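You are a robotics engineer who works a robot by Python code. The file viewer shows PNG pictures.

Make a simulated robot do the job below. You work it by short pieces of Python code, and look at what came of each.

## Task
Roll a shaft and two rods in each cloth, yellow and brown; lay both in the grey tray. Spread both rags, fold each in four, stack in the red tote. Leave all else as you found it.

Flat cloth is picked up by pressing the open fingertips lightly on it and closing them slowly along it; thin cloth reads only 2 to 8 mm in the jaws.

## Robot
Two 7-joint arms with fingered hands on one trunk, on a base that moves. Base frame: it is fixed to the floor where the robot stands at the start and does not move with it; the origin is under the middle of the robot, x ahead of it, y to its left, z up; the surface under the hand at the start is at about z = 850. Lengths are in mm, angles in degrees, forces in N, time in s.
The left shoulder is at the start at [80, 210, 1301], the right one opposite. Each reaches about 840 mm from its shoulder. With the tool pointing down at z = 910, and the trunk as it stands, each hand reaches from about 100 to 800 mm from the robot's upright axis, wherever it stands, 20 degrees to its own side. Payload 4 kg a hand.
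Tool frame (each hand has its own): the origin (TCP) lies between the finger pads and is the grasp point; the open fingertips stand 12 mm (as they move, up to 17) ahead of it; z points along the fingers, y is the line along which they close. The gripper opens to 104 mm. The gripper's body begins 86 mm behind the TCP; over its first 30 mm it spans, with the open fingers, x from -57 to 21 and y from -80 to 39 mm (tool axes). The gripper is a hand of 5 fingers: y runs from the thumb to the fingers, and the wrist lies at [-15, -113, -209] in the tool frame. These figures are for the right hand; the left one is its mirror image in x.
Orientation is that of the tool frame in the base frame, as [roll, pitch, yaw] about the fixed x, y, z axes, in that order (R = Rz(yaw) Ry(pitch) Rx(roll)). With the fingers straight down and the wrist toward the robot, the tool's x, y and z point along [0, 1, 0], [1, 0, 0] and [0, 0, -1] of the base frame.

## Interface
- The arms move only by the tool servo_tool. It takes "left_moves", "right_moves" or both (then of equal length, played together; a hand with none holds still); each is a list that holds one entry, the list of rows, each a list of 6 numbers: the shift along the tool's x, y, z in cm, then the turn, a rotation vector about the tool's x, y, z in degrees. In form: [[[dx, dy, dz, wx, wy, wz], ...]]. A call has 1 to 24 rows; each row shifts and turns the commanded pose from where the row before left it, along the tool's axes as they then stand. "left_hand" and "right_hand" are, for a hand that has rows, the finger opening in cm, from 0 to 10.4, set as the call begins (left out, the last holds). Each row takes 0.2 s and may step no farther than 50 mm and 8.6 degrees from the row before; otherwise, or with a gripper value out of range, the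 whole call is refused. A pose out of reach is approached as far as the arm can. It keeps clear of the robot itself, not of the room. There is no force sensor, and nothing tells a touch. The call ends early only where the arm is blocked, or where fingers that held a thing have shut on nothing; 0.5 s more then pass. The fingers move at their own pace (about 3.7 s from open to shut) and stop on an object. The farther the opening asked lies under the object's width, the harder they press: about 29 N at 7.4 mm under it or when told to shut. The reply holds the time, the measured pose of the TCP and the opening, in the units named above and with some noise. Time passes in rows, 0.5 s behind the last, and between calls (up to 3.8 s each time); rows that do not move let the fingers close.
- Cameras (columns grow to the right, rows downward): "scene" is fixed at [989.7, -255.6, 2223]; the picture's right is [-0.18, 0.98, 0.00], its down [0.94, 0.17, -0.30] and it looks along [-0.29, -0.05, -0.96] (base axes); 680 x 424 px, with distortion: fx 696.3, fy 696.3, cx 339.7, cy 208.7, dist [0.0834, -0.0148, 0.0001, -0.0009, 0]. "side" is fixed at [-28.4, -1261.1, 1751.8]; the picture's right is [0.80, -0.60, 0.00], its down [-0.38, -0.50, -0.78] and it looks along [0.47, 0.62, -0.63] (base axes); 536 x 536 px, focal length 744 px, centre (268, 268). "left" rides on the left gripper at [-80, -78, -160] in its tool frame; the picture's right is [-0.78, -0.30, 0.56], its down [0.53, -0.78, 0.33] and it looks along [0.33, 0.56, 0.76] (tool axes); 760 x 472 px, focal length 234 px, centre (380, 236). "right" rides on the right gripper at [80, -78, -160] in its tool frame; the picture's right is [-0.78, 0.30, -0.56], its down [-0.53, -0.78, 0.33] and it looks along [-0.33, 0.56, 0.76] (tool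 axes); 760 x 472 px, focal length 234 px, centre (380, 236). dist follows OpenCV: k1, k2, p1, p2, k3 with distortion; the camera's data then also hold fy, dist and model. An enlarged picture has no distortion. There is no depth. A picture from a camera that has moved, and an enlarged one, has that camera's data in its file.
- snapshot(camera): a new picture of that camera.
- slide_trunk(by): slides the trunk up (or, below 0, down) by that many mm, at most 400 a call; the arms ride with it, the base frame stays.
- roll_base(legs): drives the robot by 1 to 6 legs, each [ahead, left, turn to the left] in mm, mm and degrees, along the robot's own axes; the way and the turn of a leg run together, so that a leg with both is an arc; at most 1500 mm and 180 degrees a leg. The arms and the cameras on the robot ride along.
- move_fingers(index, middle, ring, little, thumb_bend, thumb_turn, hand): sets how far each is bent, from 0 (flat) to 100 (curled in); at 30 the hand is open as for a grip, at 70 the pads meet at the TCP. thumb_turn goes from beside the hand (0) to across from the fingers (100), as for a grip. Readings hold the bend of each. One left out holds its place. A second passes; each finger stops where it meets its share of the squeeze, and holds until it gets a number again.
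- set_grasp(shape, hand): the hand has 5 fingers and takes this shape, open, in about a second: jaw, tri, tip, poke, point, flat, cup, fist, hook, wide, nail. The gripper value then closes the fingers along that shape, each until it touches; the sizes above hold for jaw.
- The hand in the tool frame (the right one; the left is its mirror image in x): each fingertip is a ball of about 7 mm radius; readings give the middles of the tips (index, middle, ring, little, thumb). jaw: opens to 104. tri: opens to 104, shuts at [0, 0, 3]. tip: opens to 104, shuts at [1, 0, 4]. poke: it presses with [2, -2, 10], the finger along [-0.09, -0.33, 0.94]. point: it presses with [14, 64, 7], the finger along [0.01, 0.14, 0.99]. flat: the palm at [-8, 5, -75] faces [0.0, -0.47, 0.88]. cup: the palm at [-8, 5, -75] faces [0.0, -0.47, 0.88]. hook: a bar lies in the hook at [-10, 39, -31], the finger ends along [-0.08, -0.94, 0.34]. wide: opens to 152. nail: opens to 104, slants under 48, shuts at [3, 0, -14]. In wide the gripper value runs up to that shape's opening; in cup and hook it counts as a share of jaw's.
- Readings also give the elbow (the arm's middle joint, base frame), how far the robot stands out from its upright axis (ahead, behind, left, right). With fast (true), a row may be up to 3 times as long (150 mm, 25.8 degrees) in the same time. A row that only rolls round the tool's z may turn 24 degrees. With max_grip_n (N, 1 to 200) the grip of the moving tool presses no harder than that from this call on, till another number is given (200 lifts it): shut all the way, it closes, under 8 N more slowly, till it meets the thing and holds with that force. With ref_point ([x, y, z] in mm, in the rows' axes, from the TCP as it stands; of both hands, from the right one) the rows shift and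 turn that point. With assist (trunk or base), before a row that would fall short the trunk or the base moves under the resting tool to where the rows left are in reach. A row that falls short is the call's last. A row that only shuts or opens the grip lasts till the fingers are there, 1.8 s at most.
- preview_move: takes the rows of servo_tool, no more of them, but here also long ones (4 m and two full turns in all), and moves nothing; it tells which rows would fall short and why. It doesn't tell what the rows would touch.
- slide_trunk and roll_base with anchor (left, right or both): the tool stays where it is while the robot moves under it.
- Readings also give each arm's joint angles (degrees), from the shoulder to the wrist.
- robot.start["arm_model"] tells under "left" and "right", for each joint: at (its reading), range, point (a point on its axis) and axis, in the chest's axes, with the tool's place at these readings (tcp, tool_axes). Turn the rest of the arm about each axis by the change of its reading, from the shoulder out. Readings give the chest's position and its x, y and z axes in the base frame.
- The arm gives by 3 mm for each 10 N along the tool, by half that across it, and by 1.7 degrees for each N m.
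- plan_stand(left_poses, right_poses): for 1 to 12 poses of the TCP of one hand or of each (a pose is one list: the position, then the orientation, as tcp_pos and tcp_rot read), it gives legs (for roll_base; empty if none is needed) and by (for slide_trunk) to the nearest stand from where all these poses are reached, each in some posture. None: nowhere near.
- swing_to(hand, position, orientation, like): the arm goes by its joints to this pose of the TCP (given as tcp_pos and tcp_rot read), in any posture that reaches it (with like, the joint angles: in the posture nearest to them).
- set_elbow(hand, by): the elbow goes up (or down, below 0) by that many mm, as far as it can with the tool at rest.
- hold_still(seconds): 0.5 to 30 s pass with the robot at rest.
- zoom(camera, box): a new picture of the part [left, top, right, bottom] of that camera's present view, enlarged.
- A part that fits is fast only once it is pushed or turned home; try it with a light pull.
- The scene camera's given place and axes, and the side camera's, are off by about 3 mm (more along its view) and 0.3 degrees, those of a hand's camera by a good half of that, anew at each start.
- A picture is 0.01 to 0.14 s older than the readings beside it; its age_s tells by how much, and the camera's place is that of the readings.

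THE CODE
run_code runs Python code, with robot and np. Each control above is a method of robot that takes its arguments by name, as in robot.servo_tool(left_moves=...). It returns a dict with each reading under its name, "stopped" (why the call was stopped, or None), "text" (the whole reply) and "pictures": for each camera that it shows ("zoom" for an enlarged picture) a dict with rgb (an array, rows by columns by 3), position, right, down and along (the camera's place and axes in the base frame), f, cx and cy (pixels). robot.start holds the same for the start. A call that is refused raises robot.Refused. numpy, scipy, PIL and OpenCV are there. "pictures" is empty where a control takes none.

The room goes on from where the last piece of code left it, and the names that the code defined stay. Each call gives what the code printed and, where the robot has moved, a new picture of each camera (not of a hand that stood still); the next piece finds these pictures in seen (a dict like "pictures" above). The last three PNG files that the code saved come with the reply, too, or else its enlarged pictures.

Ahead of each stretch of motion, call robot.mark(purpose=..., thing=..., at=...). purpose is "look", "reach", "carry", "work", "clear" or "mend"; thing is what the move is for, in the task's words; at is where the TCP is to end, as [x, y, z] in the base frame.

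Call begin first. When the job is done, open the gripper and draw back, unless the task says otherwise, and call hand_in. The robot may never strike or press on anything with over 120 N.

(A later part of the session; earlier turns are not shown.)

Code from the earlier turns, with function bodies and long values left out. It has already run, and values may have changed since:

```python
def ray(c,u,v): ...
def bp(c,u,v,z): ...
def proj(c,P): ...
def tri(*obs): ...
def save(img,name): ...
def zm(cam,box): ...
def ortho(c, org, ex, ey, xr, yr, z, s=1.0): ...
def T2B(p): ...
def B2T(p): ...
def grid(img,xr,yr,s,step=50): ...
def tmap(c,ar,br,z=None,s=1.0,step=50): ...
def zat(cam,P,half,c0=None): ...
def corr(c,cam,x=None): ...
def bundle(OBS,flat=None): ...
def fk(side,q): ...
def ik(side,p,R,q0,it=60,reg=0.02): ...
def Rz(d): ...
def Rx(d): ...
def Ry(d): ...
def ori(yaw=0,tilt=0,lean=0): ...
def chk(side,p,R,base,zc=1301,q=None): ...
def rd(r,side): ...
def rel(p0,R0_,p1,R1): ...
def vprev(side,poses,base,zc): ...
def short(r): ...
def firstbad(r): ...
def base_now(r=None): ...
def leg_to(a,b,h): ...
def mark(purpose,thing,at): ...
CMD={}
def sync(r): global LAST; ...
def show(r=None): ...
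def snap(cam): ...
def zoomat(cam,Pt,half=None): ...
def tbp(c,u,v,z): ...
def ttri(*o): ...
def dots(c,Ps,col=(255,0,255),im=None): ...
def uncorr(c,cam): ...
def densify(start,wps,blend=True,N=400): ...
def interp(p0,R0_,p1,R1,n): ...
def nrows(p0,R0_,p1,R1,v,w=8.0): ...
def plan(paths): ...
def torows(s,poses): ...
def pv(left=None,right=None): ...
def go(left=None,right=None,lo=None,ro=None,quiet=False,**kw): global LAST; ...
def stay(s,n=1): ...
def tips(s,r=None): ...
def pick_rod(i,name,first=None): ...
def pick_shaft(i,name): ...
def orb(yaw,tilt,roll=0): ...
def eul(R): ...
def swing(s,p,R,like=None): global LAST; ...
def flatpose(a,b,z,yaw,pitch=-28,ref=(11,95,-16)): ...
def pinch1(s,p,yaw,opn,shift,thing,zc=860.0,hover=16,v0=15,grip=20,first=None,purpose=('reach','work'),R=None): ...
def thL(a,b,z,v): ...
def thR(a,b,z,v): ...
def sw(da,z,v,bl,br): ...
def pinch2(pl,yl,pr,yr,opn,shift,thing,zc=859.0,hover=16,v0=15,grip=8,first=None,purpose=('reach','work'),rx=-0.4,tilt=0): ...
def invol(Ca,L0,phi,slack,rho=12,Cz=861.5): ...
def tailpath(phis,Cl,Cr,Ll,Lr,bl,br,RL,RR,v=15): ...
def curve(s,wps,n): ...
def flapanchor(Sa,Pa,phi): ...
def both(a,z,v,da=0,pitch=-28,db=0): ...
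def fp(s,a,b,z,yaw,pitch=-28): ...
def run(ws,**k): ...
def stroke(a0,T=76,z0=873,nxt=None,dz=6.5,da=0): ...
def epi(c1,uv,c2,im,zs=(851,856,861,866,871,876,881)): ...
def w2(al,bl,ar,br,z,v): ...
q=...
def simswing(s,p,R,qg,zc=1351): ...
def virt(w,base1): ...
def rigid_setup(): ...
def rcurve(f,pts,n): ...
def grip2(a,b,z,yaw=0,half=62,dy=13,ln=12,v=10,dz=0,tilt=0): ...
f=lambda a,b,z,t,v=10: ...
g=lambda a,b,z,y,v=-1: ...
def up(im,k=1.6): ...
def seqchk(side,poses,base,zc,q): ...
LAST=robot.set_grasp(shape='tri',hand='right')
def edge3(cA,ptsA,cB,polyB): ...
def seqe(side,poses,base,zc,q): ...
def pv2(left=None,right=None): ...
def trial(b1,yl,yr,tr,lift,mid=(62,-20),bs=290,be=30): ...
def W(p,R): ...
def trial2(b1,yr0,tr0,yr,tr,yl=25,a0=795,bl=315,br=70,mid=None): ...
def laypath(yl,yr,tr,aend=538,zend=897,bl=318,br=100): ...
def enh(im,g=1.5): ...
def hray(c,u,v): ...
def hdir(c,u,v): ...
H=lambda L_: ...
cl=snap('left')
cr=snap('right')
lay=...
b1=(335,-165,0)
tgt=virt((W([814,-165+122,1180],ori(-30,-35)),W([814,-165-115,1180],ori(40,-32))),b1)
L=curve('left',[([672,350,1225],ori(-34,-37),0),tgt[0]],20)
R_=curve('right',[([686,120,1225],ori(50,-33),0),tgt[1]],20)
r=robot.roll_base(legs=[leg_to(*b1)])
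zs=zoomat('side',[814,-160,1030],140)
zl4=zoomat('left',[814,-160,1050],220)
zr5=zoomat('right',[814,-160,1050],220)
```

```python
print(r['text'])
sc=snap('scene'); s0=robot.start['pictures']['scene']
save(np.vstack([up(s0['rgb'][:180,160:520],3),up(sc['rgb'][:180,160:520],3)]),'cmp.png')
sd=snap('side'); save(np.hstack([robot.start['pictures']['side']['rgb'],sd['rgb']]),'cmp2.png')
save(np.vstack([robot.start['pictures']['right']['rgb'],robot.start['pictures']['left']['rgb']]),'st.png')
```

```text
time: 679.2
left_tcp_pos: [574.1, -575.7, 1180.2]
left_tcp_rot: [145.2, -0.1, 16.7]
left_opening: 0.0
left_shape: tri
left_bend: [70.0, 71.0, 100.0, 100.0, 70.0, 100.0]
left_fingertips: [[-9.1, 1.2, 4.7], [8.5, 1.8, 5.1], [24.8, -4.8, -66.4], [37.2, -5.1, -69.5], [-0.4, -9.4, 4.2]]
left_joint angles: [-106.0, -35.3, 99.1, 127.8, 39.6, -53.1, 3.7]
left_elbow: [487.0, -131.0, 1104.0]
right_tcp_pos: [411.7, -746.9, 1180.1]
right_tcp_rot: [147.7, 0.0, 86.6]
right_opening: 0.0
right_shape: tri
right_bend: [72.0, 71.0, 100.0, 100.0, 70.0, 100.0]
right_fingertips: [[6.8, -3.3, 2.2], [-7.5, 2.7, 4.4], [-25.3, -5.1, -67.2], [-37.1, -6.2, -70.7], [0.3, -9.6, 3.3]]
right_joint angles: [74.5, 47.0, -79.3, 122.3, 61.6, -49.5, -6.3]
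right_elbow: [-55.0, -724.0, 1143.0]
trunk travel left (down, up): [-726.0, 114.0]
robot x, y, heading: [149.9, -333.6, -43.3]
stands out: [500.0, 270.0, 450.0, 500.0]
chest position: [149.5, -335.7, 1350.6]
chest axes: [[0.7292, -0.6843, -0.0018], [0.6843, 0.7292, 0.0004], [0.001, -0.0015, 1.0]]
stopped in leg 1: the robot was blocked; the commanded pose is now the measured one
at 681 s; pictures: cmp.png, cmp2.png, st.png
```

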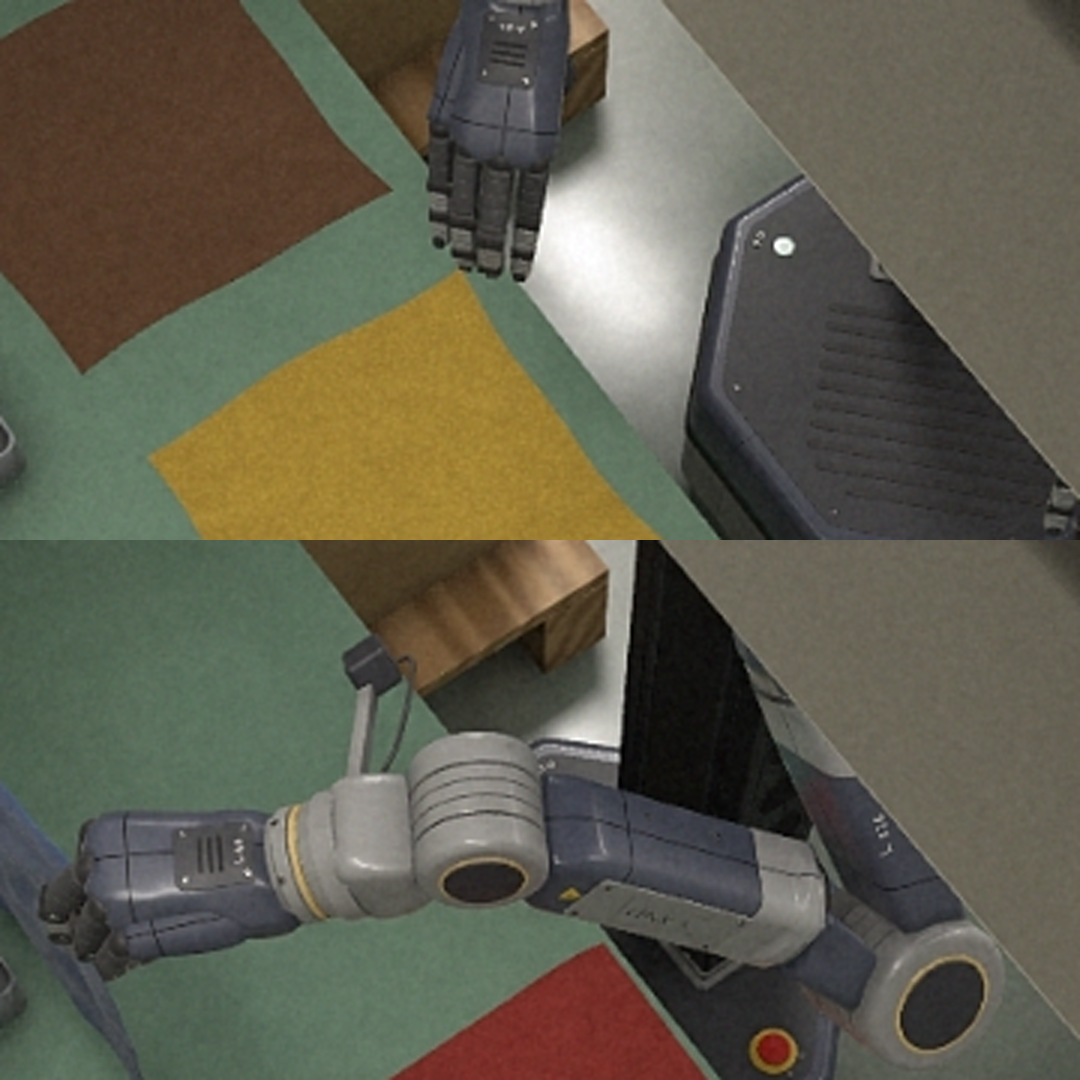

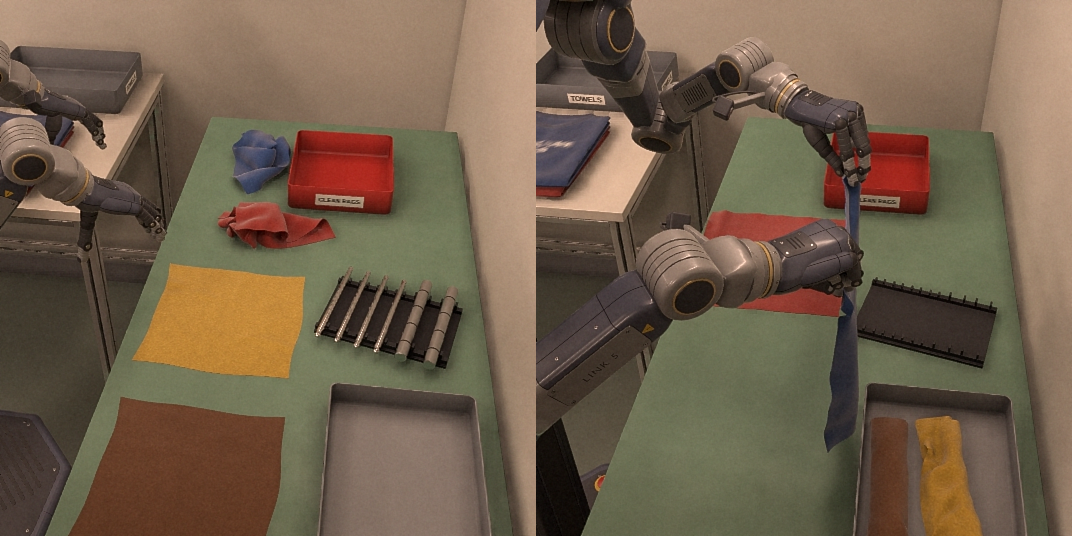

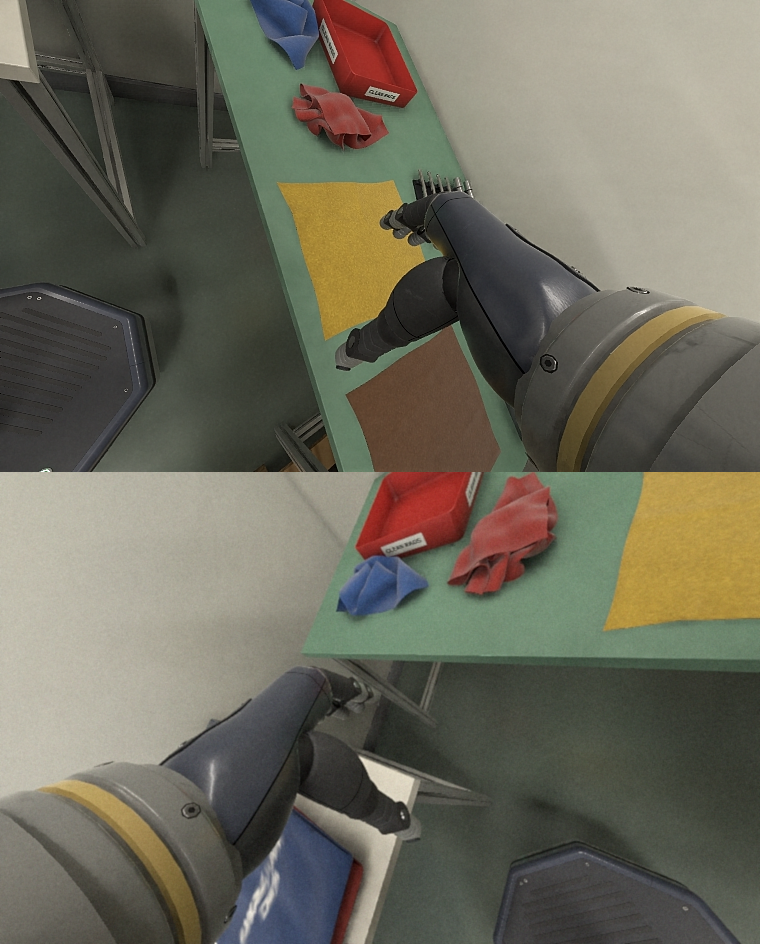

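```python
print('leg foot',tbp(corr(robot.start['pictures']['right'],'right'),279,430,0).round())
cl=snap('left'); cr=snap('right')
print(ttri((cl,527,421),(cr,176,278)),ttri((cl,653,259),(cr,255,459),(sd,294,455)))
def laypath2(sh=-22):
    P=[(817,1160,.05,.6),(812,1138,.1,1),(785,1112,.2,1),(700,1030,.5,1),(620,958,.75,1),(548,893,1,1)]
    L=curve('left',[([a,-12.5+sh*g,z],ori(-30-15*f,-35+10*f),0) for a,z,f,g in P],26)
    R_=curve('right',[([a+3*(1-f),-249+sh*g-2*g,z],ori(40+5*f,-32+27*f),0) for a,z,f,g in P],26)
    return L,R_
L,R_=laypath2(); pv(L[:24],R_[:24])
```

```text
leg foot [ 538. -476.    0.]
(array([822.1, -20.8, 902. ]), array([0.3, 0.3])) (array([ 815.6, -296.7,  913.1]), array([1.8, 0.7, 2.4]))
preview: every row is in reach
at 681 s; pictures: scene, side
```

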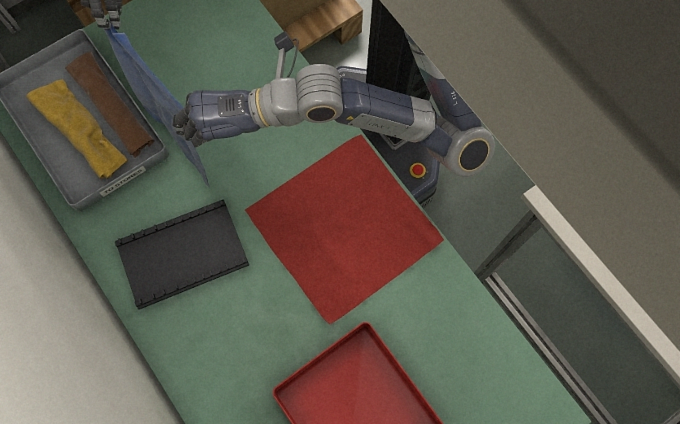

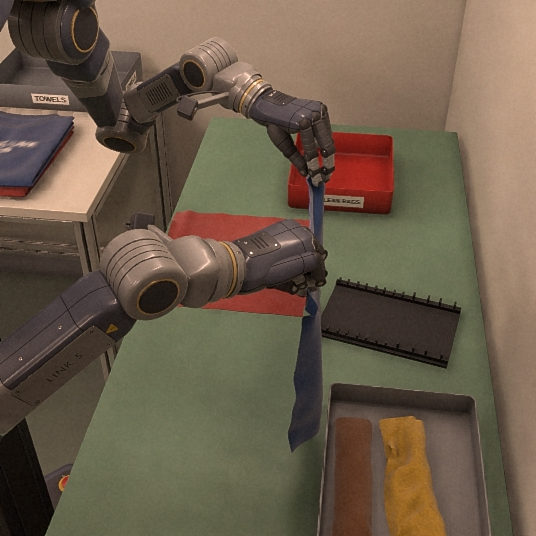

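```python
def laypath2(sh=-12):
    P=[(819,1158,.05,.7),(814,1134,.1,1),(782,1110,.2,1),(700,1032,.5,1),(620,958,.75,1),(548,893,1,1)]
    L=curve('left',[([a,-12.5+sh*g,z],ori(-30-15*f,-35+10*f),0) for a,z,f,g in P],26)
    R_=curve('right',[([a+3*(1-f),-249+sh*g-2*g,z],ori(40+5*f,-32+27*f),0) for a,z,f,g in P],26)
    return L,R_
L,R_=laypath2(); assert pv(L[:16],R_[:16])
mark('work','blue rag',L[-1][0])
go(left=L[:16],right=R_[:16])
sc=snap('scene'); save(tmap(sc,(480,880),(-360,80),853,2,50),'m.png')
zs=zoomat('side',[720,-160,900],140); save(zs['rgb'],'zs.png')
```

```text
preview: every row is in reach
!! time: 684.0
left_tcp_pos: [502.7, -520.3, 1052.0]
left_tcp_rot: [149.0, 0.5, 9.8]
left_opening: 0.0
left_shape: tri
left_bend: [70.0, 71.0, 100.0, 100.0, 70.0, 100.0]
left_fingertips: [[-9.1, 1.2, 4.7], [8.5, 1.8, 5.1], [24.8, -4.8, -66.4], [37.2, -5.1, -69.5], [-0.4, -9.4, 4.2]]
left_joint angles: [-67.4, -44.6, 46.0, 126.5, 42.0, -24.3, -12.2]
left_elbow: [414.0, -24.0, 1147.0]
right_tcp_pos: [339.8, -690.8, 1055.1]
right_tcp_rot: [159.0, -0.1, 87.8]
right_opening: 0.0
right_shape: tri
right_bend: [72.0, 71.0, 100.0, 100.0, 70.0, 100.0]
right_fingertips: [[6.8, -3.3, 2.2], [-6.6, 2.9, 4.5], [-25.3, -5.1, -67.2], [-37.1, -6.2, -70.7], [0.3, -9.6, 3.3]]
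right_joint angles: [102.1, 49.1, -118.2, 127.1, 53.3, -39.0, -12.9]
right_elbow: [-139.0, -660.0, 1162.0]
left joints allow a turn about the tool's z of: [20.0, -110.0]
right joints allow a turn about the tool's z of: [170.0, -280.0]
trunk travel left (down, up): [-725.0, 115.0]
robot x, y, heading: [149.9, -333.6, -43.3]
stands out: [420.0, 270.0, 480.0, 510.0]
chest position: [151.5, -333.3, 1351.0]
chest axes: [[0.7292, -0.6843, -0.0017], [0.6843, 0.7292, -0.002], [0.0026, 0.0003, 1.0]]
stopped in row 13 (right hand): the arm was blocked; the commanded pose is now the measured one
t 684.0 stopped stopped in row 13 (right hand): the arm was blocked; the commanded pose is now the measured one base [ 340.  -134.7    0.9] chest z 1351.0
  left [ 723.1  -22.5 1052. ] err [68.5  2.  61.9] [-1.9 -1.6  3.6] open 0.0 q [-67.4, -44.6, 46.0, 126.5, 42.0, -24.3, -12.2] elb [ 313.5  271.4 1147. ]
  right [ 725.2 -258.3 1055.1] err [69.4  4.7 65. ] [ 4.4 -4.6 -1.2] open 0.0 q [102.1, 49.1, -118.2, 127.1, 53.3, -39.0, -12.9] elb [ 360.5 -570.1 1162. ]
at 685 s; pictures: scene, right, left, side, m.png, zs.png
```

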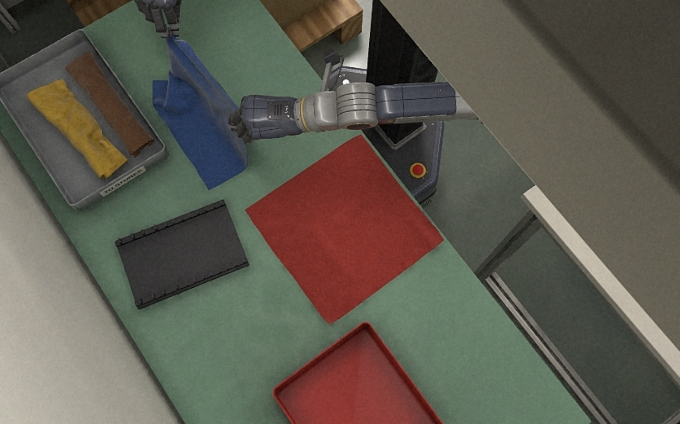

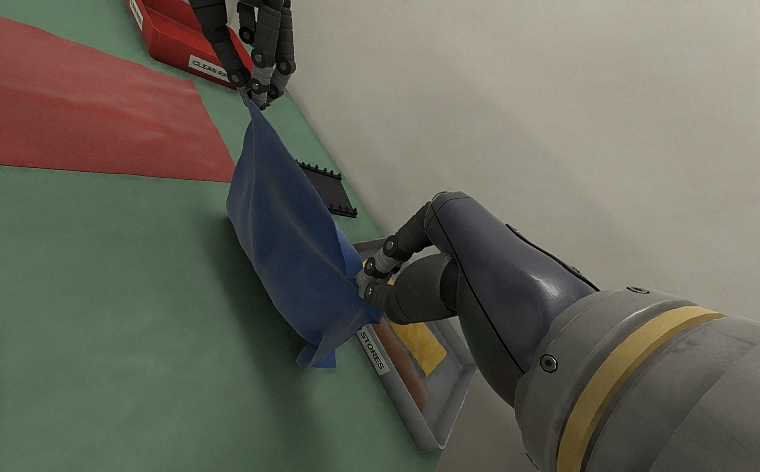

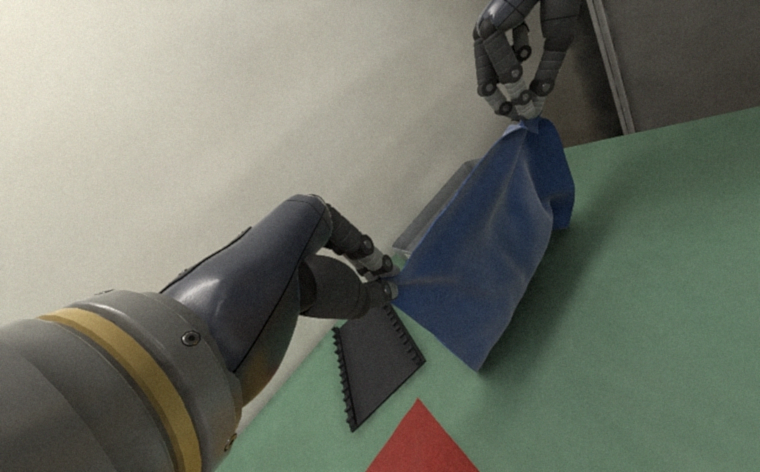

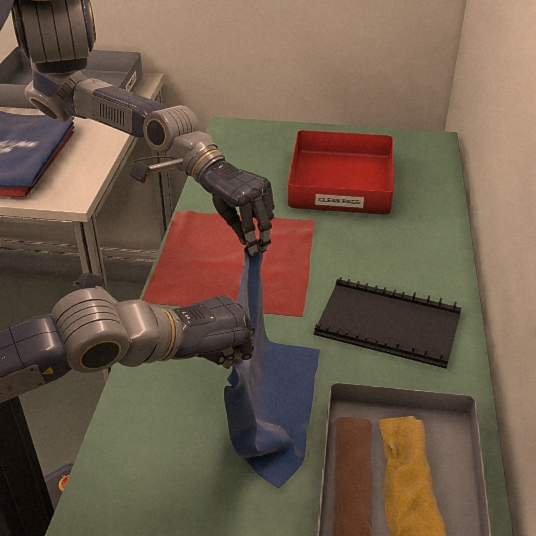

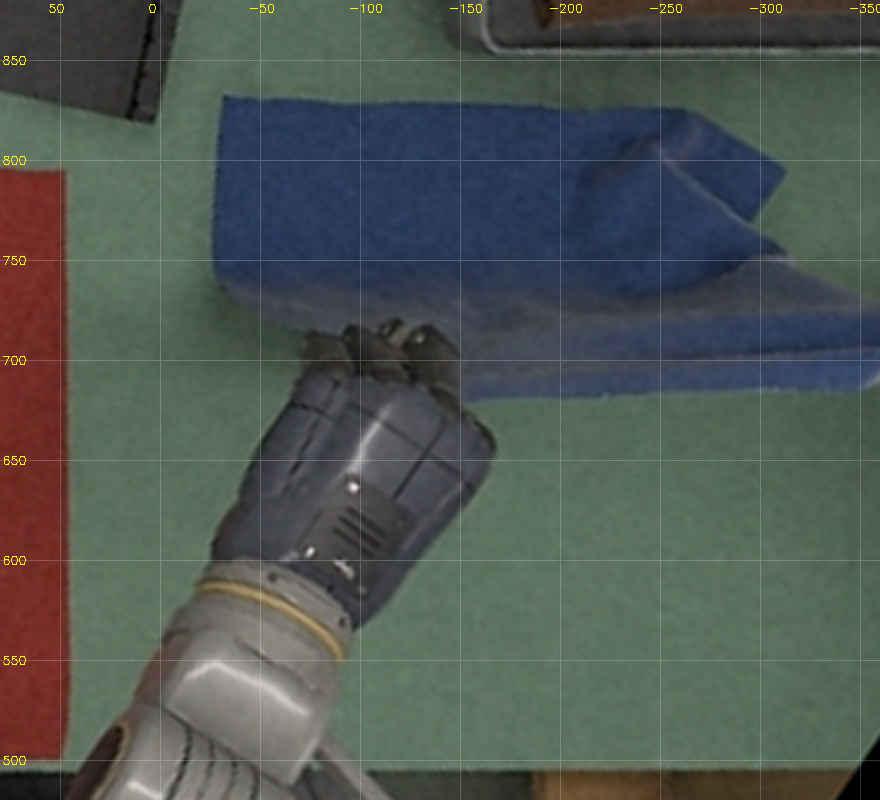

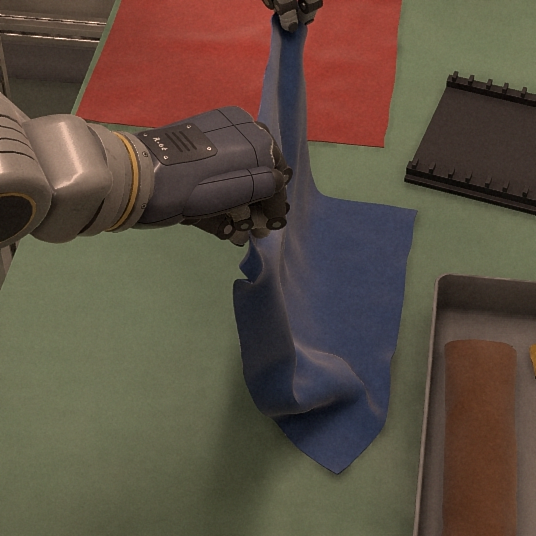

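```python
sync(LAST)
cl=snap('left'); save(up(enh(dots(cl,[[360,-570,1162],[360,-650,1162],[500,-650,1162],[500,-650,850],[500,-509,850]]),1.3),2),'cl.png')
print(B2T(cl['position']))
sc=snap('scene'); save(up(enh(sc['rgb'][:140,150:450],1.3),4),'sc.png')
```

```text
[ 555.2    0.8 1150.4]
at 687 s; pictures: cl.png, sc.png
```

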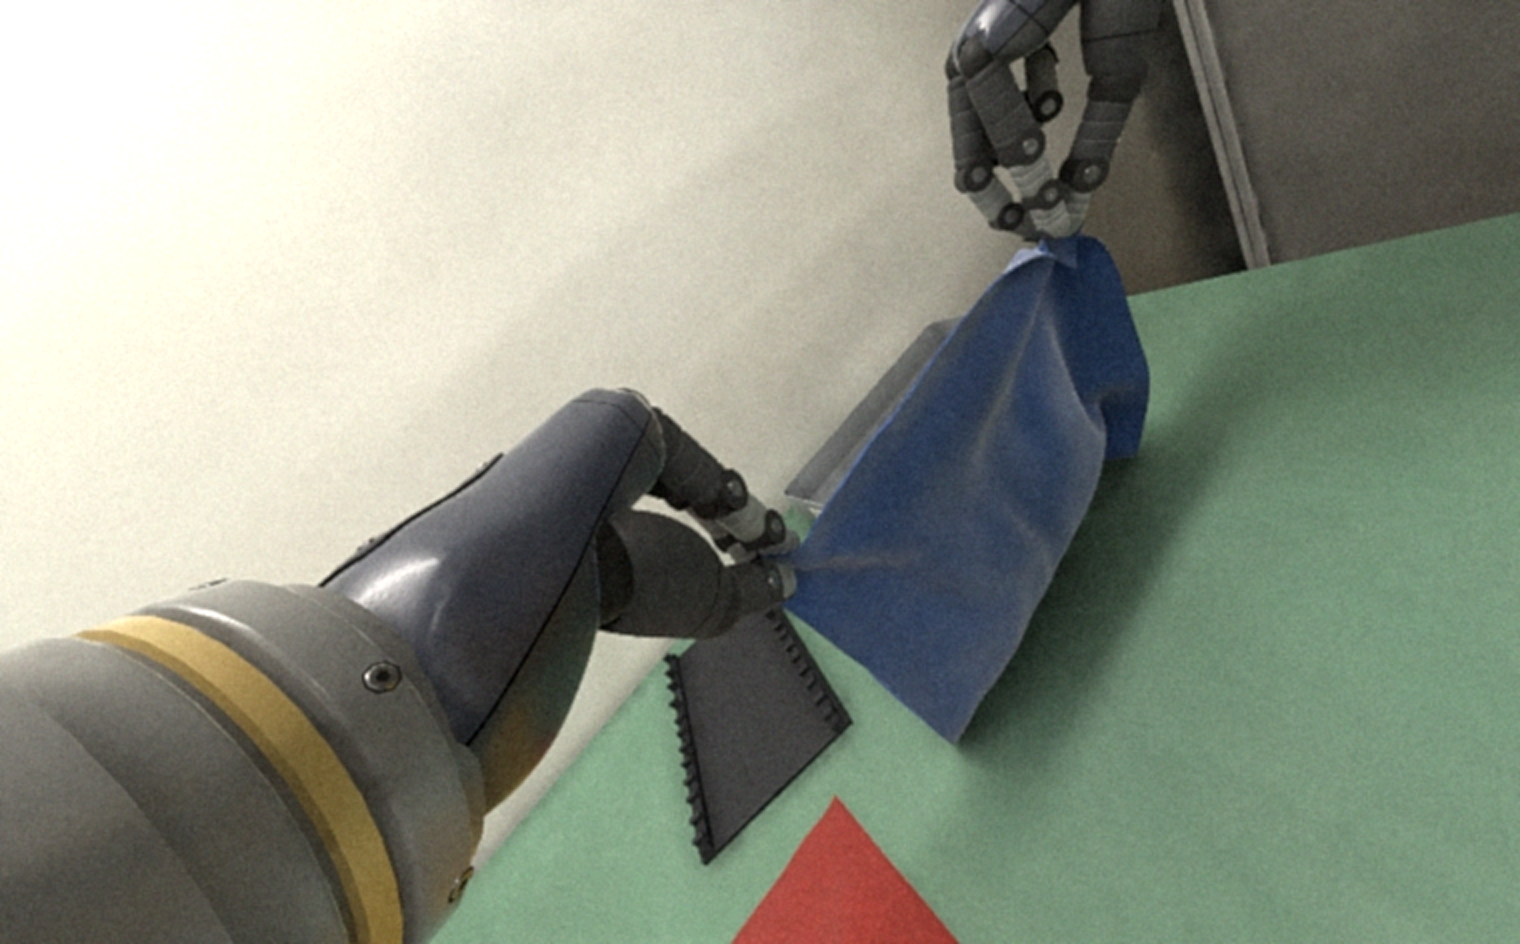

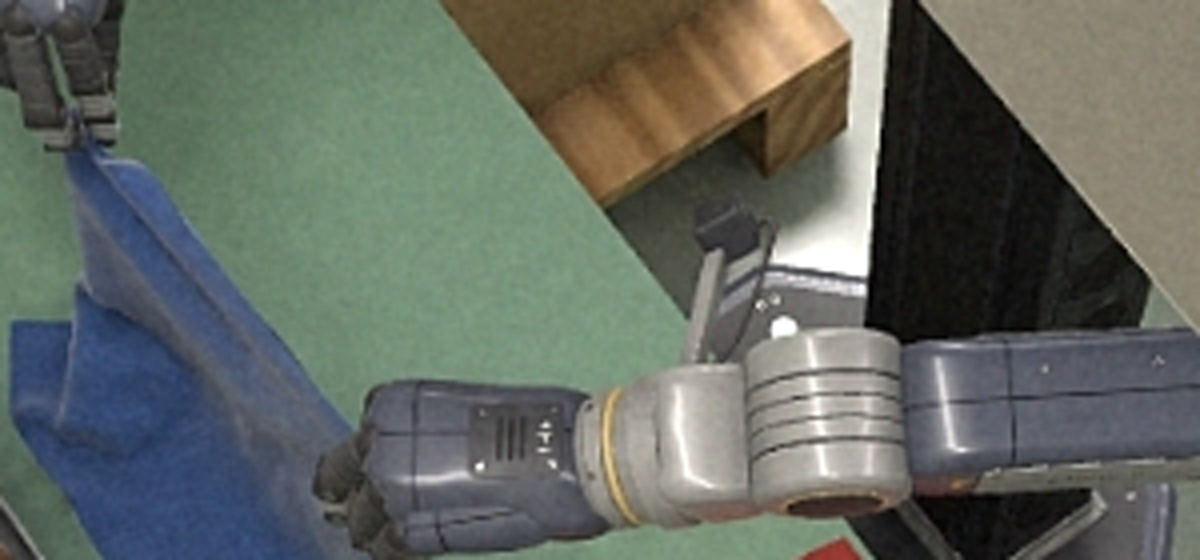

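```python
def camat(p,R,side='left'):
    sx=-1 if side=='left' else 1
    pos=np.array(p,float)+R@np.array([80*sx,-78,-160.])
    return pos,R@np.array([-0.78,0.30*sx,-0.56*sx]),R@np.array([-0.53*sx,-0.78,0.33]),R@np.array([-0.33*sx,0.56,0.76])
def ray(cam,u,v):
    pos,r_,d_,a_=cam; d=a_+r_*(u-380)/234+d_*(v-236)/234; return pos,d/np.linalg.norm(d)
c600=camat([822,295,950],orb(-100,0)); c667=camat([660,540,1215],ori(-40,-38)); c687=camat(*CMD['left'])
rays=[ray(c600,400/2,98/2),ray(c667,1270/2,190/2),ray(c687,1225/2,140/2)]
A=[];B=[]
for o,d in rays:
    n=np.array([-d[1],d[0]])/np.hypot(*d[:2]); A.append(n); B.append(n@o[:2]); print(o.round(),np.degrees(np.arctan2(d[1],d[0])).round(1))
A=np.array(A);B=np.array(B); x=np.linalg.lstsq(A,B,rcond=None)[0]; print('post',x,A@x-B)
sc=snap('scene'); print('pallet corner',tbp(sc,150+850/4,42/4,140),'box foot',tbp(sc,150+530/4,115/4,140),tbp(sc,150+695/4,5/4,140))
q=np.array(LAST['right_joint angles']); print(q)
```

```text
[ 757.  386. 1110.] -80.3
[ 486.  582. 1293.] -73.4
[ 556.    1. 1150.] -69.3
post [ 1043.3 -1286.9] [ 0.5 -1.3  0.8]
Traceback (most recent call last):
  File "code212", line 13, in <module>
    sc=snap('scene'); print('pallet corner',tbp(sc,150+850/4,42/4,140),'box foot',tbp(sc,150+530/4,115/4,140),tbp(sc,150+695/4,5/4,140))
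                                            ~~~^^^^^^^^^^^^^^^^^^^^^^^
  File "code15", line 6, in tbp
    def tbp(c,u,v,z): return B2T(bp(c,u,v,z))
                                 ~~^^^^^^^^^
  File "code2", line 14, in bp
    o,d=ray(c,u,v); return o+d*(z-o[2])/d[2]
        ~~~^^^^^^^
  File "code212", line 6, in ray
    pos,r_,d_,a_=cam; d=a_+r_*(u-380)/234+d_*(v-236)/234; return pos,d/np.linalg.norm(d)
    ^^^^^^^^^^^^
ValueError: too many values to unpack (expected 4)
at 687 s; pictures: none, as the robot has not moved
```

```python
import linecache
src=''.join(linecache.getlines('code2'))
exec(src[src.index('def ray'):src.index('def bp')])
sc=snap('scene'); print('pallet corner',tbp(sc,150+850/4,42/4,140).round(),'box foot',tbp(sc,150+530/4,115/4,140).round(),tbp(sc,150+695/4,5/4,140).round())
# do the left camera's lines of sight pass where a tall box would be?
cl=snap('left')
for P in [[700,-620,900],[800,-620,900],[600,-620,900],[500,-620,900],[700,-620,1100]]: print(P,proj(cl,T2B(P)).round())
for P in [[400,-620,850],[400,-620,1000],[400,-620,1150],[600,-620,1150],[300,-640,1150]]:
    pos,r_,d_,a_=c600; q=np.array(P)-pos; print('t600',P,(2*np.array([380+234*q@r_/(q@a_),236+234*q@d_/(q@a_)])).round())
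sd=snap('side')
for P in [[360,-650,1162],[465,-650,1143],[500,-620,1000]]: print('side',P,proj(sd,T2B(P)).round())
b0=base_now()
seqe('right',[(w[0],w[1]) for w in R_[10:18]],b0,1351,LAST['right_joint angles']);
```

```text
pallet corner [  27. -554.  140.] box foot [ 290. -654.  140.] [ 114. -660.  140.]
[700, -620, 900] [691.  56.]
[800, -620, 900] [609.  87.]
[600, -620, 900] [826.   7.]
[500, -620, 900] [1083.  -88.]
[700, -620, 1100] [671. -96.]
t600 [400, -620, 850] [739. -60.]
t600 [400, -620, 1000] [ 671. -197.]
t600 [400, -620, 1150] [ 573. -395.]
t600 [600, -620, 1150] [ 466. -210.]
t600 [300, -640, 1150] [ 629. -490.]
side [360, -650, 1162] [-271.  555.]
side [465, -650, 1143] [-148.  581.]
side [500, -620, 1000] [-48. 630.]
    right [ 729. -263. 1058.] [90, 67, -120, 126, 45, -24, 10] e0 elb [ 408. -622. 1241.] wr [ 604. -395. 1212.]
    right [ 714. -263. 1044.] [89, 70, -125, 127, 34, -21, 20] e0 elb [ 414. -628. 1260.] wr [ 593. -394. 1203.]
    right [ 700. -263. 1030.] [89, 71, -130, 127, 25, -20, 28] e0 elb [ 415. -630. 1267.] wr [ 582. -392. 1193.]
    right [ 685. -263. 1017.] [89, 72, -134, 128, 17, -19, 35] e0 elb [ 414. -631. 1270.] wr [ 570. -389. 1183.]
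    right [ 670. -263. 1003.] [90, 72, -138, 128, 8, -19, 41] e0 elb [ 413. -632. 1272.] wr [ 559. -387. 1174.]
    right [ 656. -263.  990.] [90, 72, -143, 127, 0, -20, 47] e0 elb [ 413. -632. 1272.] wr [ 547. -385. 1164.]
    right [ 642. -263.  977.] [90, 71, -146, 127, -7, -20, 52] e4 elb [ 413. -631. 1270.] wr [ 538. -384. 1155.]
    right [ 628. -263.  965.] [92, 70, -146, 127, -10, -21, 52] e32 elb [ 403. -629. 1264.] wr [ 537. -384. 1153.]
at 687 s; pictures: none, as the robot has not moved
```

```python
for b1 in [(260,-55,0.9),(280,-60,-8)]:
    ws=[(W(*CMD['left']),W(*CMD['right'])),(W([630,-24,965],ori(-42,-27)),W([632,-262,965],ori(42,-12))),(W([540,-24,890],ori(-45,-25)),W([540,-264,890],ori(42,-5)))]
    v=[virt(w,b1) for w in ws]; print(b1); pv2([x[0] for x in v],[x[1] for x in v])
    seqe('right',[(w[1][0],w[1][1]) for w in ws],b1,1351,LAST['right_joint angles'])
    seqe('left',[(w[0][0],w[0][1]) for w in ws],b1,1351,LAST['left_joint angles'])
```

```text
(260, -55, 0.9)
preview: right hand would fall short: row 3 (row 3: joint 1, 3 at its end (1 is at the shoulder); short by 7.0 mm and 0.0 degrees; another posture of the arm reaches the last pose; with assist the robot looks for a place from which the rows are in reach)
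    right [ 725. -258. 1055.] [88, 61, -103, 107, 87, -34, -33] e0 elb [ 334. -528. 1212.] wr [ 601. -391. 1210.]
    right [ 632. -262.  965.] [92, 73, -131, 113, 71, -14, -19] e0 elb [ 320. -552. 1275.] wr [ 527. -377. 1146.]
    right [ 540. -264.  890.] [102, 68, -146, 112, 36, -11, 1] e29 elb [ 274. -539. 1256.] wr [ 463. -368. 1096.]
    left [ 723.  -23. 1052.] [-67, -6, 51, 113, 31, -46, -26] e0 elb [ 303.  192. 1054.] wr [ 567.  111. 1173.]
    left [630. -24. 965.] [-61, -29, 29, 112, 31, -24, -19] e0 elb [ 248.  291. 1096.] wr [ 494.  118. 1100.]
    left [540. -24. 890.] [-54, -39, 9, 106, 24, -6, -19] e0 elb [ 209.  318. 1130.] wr [ 415.  122. 1032.]
(280, -60, -8)
preview: every row is in reach
    right [ 725. -258. 1055.] [77, 51, -96, 106, 78, -43, -31] e0 elb [ 330. -514. 1166.] wr [ 601. -391. 1210.]
    right [ 632. -262.  965.] [87, 62, -125, 112, 66, -26, -22] e0 elb [ 289. -545. 1220.] wr [ 527. -377. 1146.]
    right [ 540. -264.  890.] [93, 64, -146, 112, 37, -16, -2] e5 elb [ 263. -546. 1233.] wr [ 454. -364. 1090.]
    left [ 723.  -23. 1052.] [-58, -24, 44, 122, 27, -36, -11] e0 elb [ 320.  257. 1083.] wr [ 567.  111. 1173.]
    left [630. -24. 965.] [-49, -41, 20, 118, 22, -16, -10] e0 elb [ 266.  311. 1136.] wr [ 494.  118. 1100.]
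    left [540. -24. 890.] [-40, -48, 2, 108, 15, 2, -13] e0 elb [ 228.  315. 1166.] wr [ 415.  122. 1032.]
at 687 s; pictures: scene, side
```

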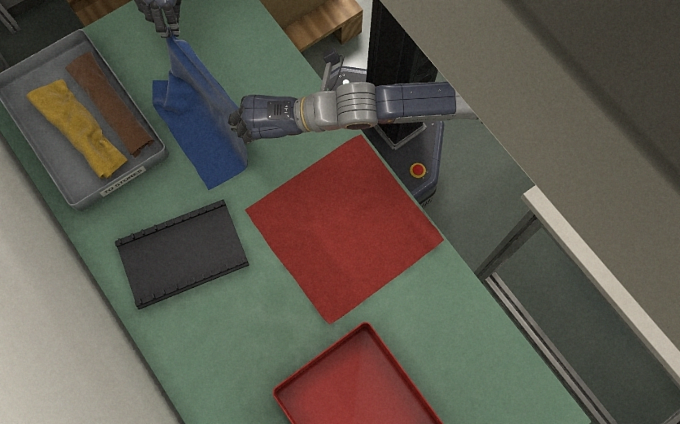

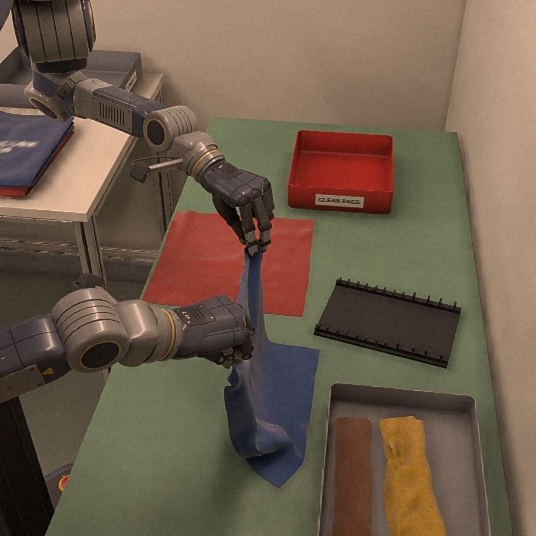

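```python
b1=(262,-30,-10)
ws=[(W(*CMD['left']),W(*CMD['right'])),(W([630,-24,965],ori(-42,-27)),W([632,-262,965],ori(38,-12))),(W([540,-24,890],ori(-45,-25)),W([540,-264,890],ori(35,-3)))]
v=[virt(w,b1) for w in ws]; r=pv2([x[0] for x in v],[x[1] for x in v])
if 'every row is in reach' in r['text']:
    mark('mend','blue rag',CMD['right'][0])
    r=robot.roll_base(legs=[leg_to(*b1)],anchor='both'); sync(r); show(); print(r['stands out'])
    sc=snap('scene'); save(tmap(sc,(480,880),(-360,80),853,2,50),'m.png')
    zs=zoomat('side',[720,-160,900],140); save(zs['rgb'],'zs.png')
```

```text
preview: every row is in reach
t 690.1 stopped None base [258.8 -33.  -10.1] chest z 1350.8
  left [ 722.6  -27.  1052.8] err [0. 0. 0.] [0. 0. 0.] open 0.0 q [-62.5, -19.3, 45.7, 120.4, 19.6, -38.5, -5.4] elb [ 329.7  263.4 1072. ]
  right [ 723.9 -263.2 1055.7] err [0. 0. 0.] [0. 0. 0.] open 0.0 q [71.9, 55.7, -92.9, 99.7, 87.5, -41.8, -37.9] elb [ 317.6 -501.6 1183. ]
[540.0, 270.0, 360.0, 530.0]
at 691 s; pictures: scene, right, side, m.png, zs.png
```

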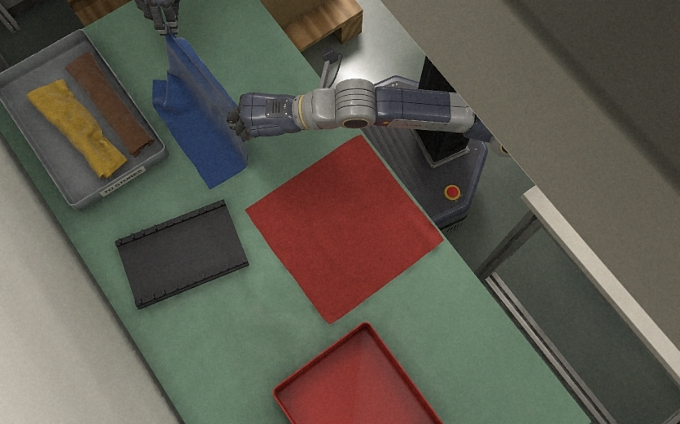

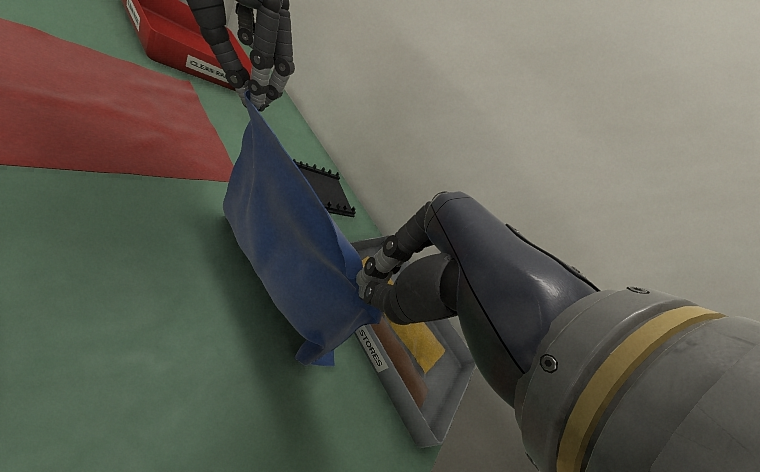

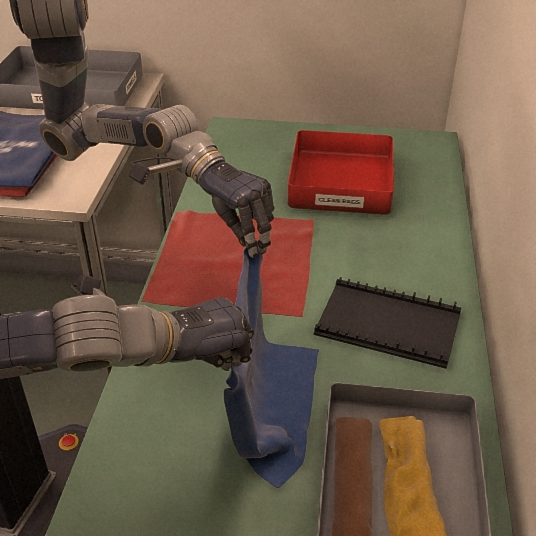

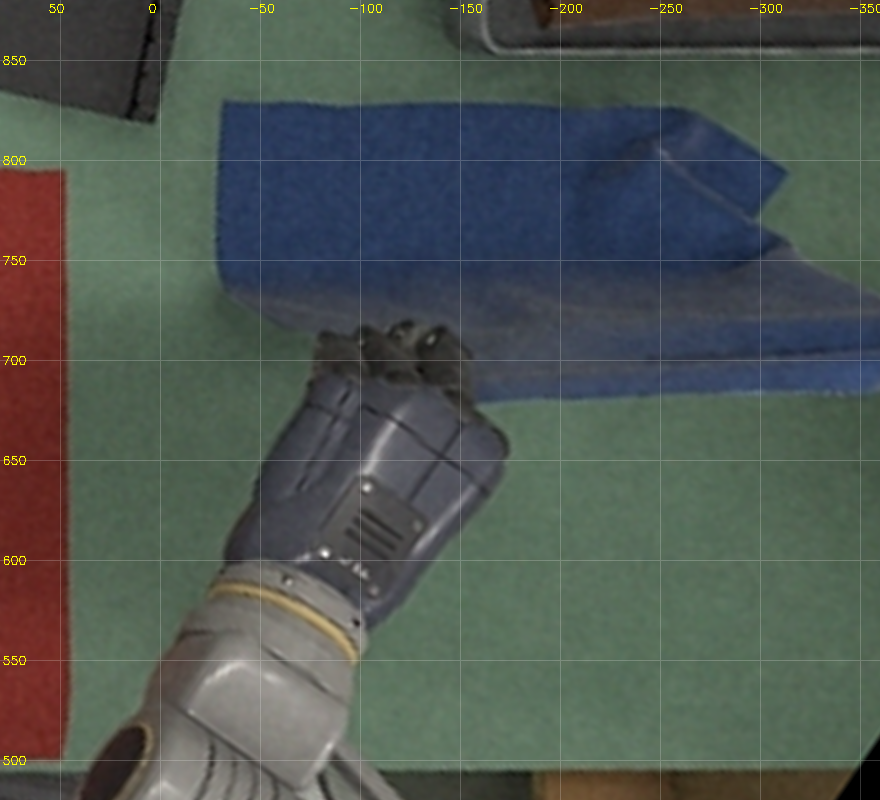

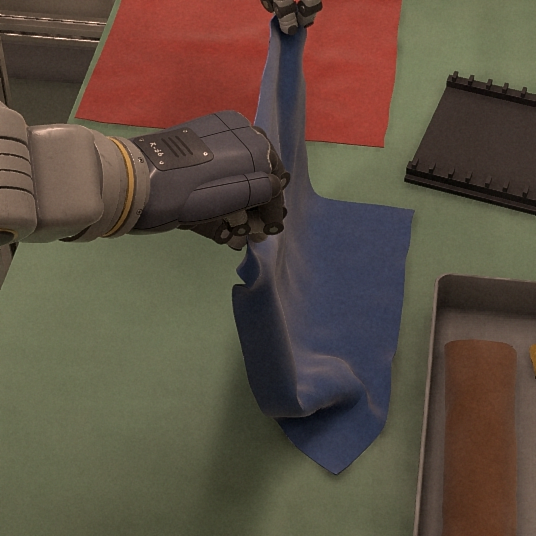

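```python
L=curve('left',[([650,-30,1010],ori(-40,-29),0),([575,-34,935],ori(-44,-26),0),([534,-36,886],ori(-45,-25),0)],18)
R_=curve('right',[([650,-268,1012],ori(40,-15),0),([578,-274,935],ori(38,-6),0),([542,-277,884],ori(38,-2),0)],18)
assert pv(L,R_)
mark('work','blue rag',L[-1][0])
r=go(left=L[:11],right=R_[:11]); print(r['stands out'])
sc=snap('scene'); save(tmap(sc,(480,880),(-360,80),853,2,50),'m.png')
zs=zoomat('side',[700,-160,880],140); save(zs['rgb'],'zs.png')
```

```text
preview: every row is in reach
t 693.4 stopped None base [258.9 -33.2 -10. ] chest z 1350.6
  left [594.2 -33.8 954.2] err [-0.5 -0.9 -0.3] [-0.   0.2  0.1] open 0.0 q [-42.3, -39.2, 8.7, 117.3, -0.2, -14.7, 6.5] elb [ 249.9  321.1 1131. ]
  right [ 597.6 -272.4  956.5] err [-0.4 -0.1  0.5] [ 0.1  0.2 -0.1] open 0.0 q [96.0, 53.6, -120.2, 111.6, 66.6, -39.2, -30.9] elb [ 218.1 -485.3 1181. ]
[430.0, 270.0, 420.0, 530.0]
at 693 s; pictures: scene, right, left, side, m.png, zs.png
```

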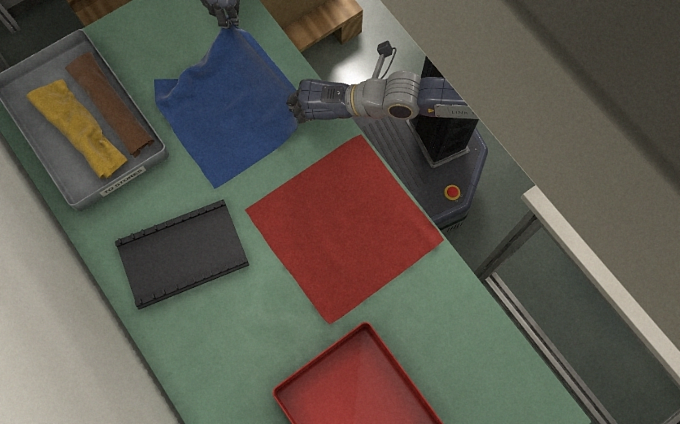

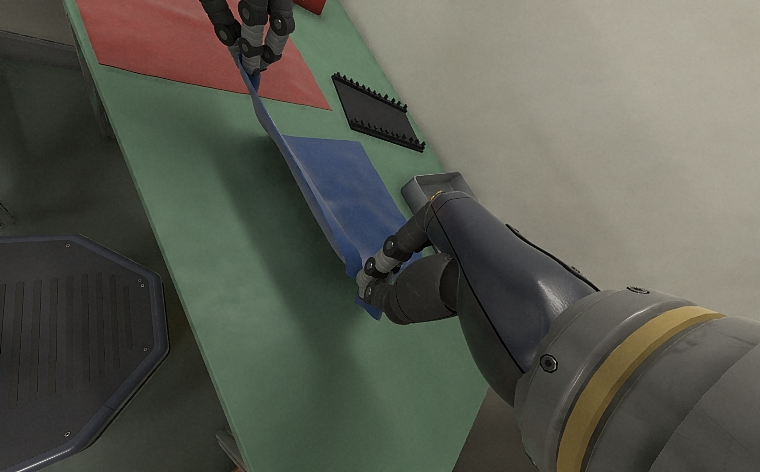

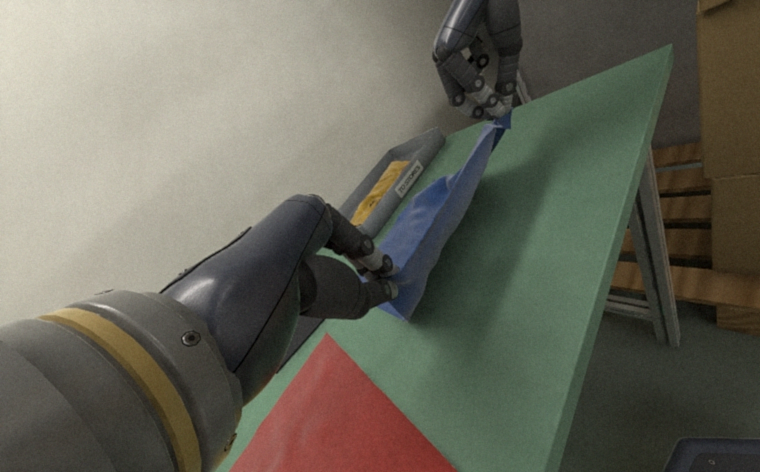

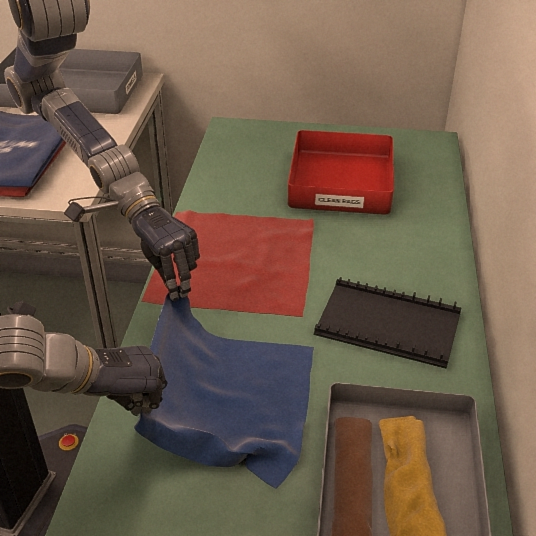

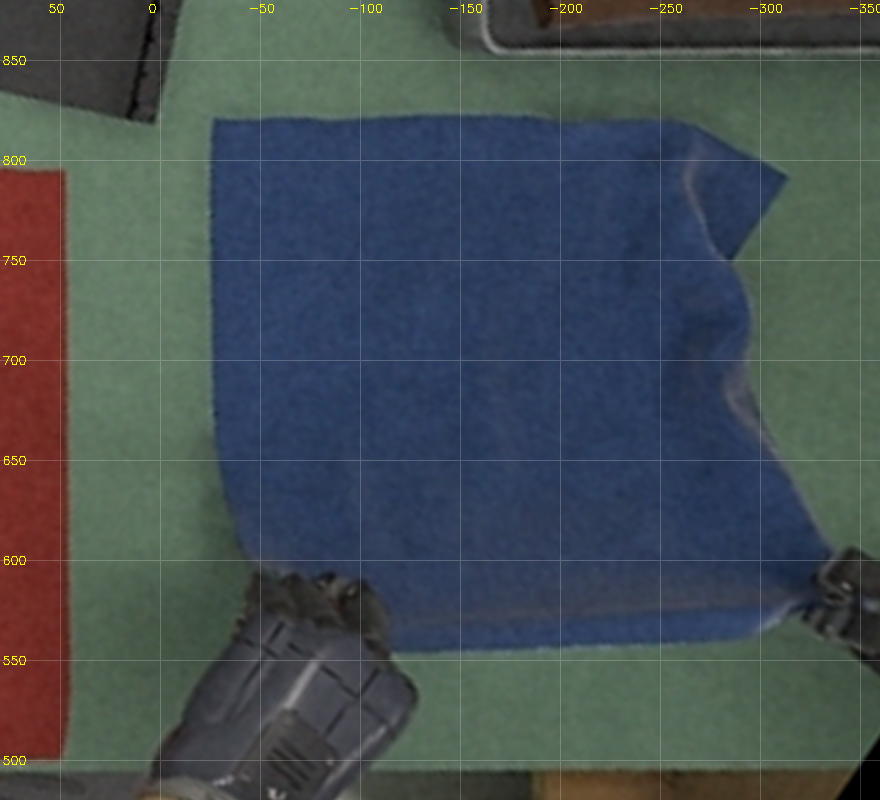

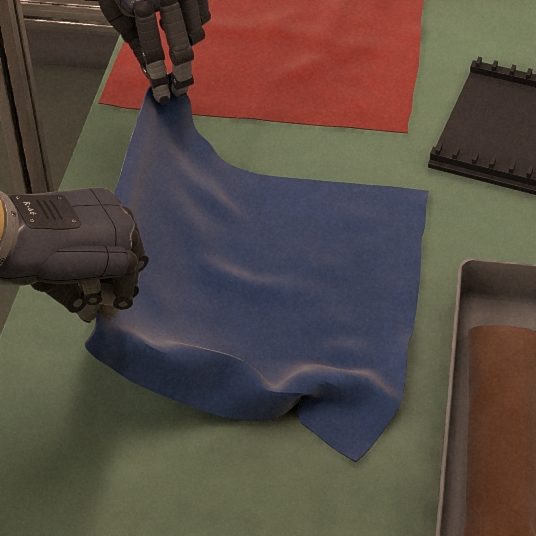

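```python
L2=[(w[0]+[0,0,0],w[1],-1) for w in L[11:]]; R2_=[(w[0]+[0,0,6*(i+1)/7],w[1],-1) for i,w in enumerate(R_[11:])]
mark('work','blue rag',L2[-1][0])
r=go(left=L2,right=R2_); print(r['stands out'])
zr=zoomat('right',[560,-285,870],110); save(enh(zr['rgb']),'zr.png')
zs=zoomat('side',[660,-200,880],120); save(zs['rgb'],'zs.png')
sc=snap('scene'); save(tmap(sc,(480,880),(-360,80),853,2,50),'m.png')
```

```text
t 695.1 stopped None base [258.9 -33.2 -10. ] chest z 1351.2
  left [533.7 -37.7 886.5] err [-0.3 -1.7  0.5] [-0.2  0.1  0.2] open 0.0 q [-30.3, -42.9, -4.2, 106.0, -7.1, -1.0, 4.2] elb [ 211.4  303.3 1145. ]
  right [ 541.9 -277.6  890.1] err [-0.1 -0.6  0.1] [ 0.  -0.2  0.2] open 0.0 q [96.3, 59.2, -136.7, 108.6, 55.4, -26.7, -21.6] elb [ 215.  -503.7 1210. ]
[380.0, 270.0, 390.0, 550.0]
at 695 s; pictures: scene, right, left, side, zr.png, zs.png, m.png
```

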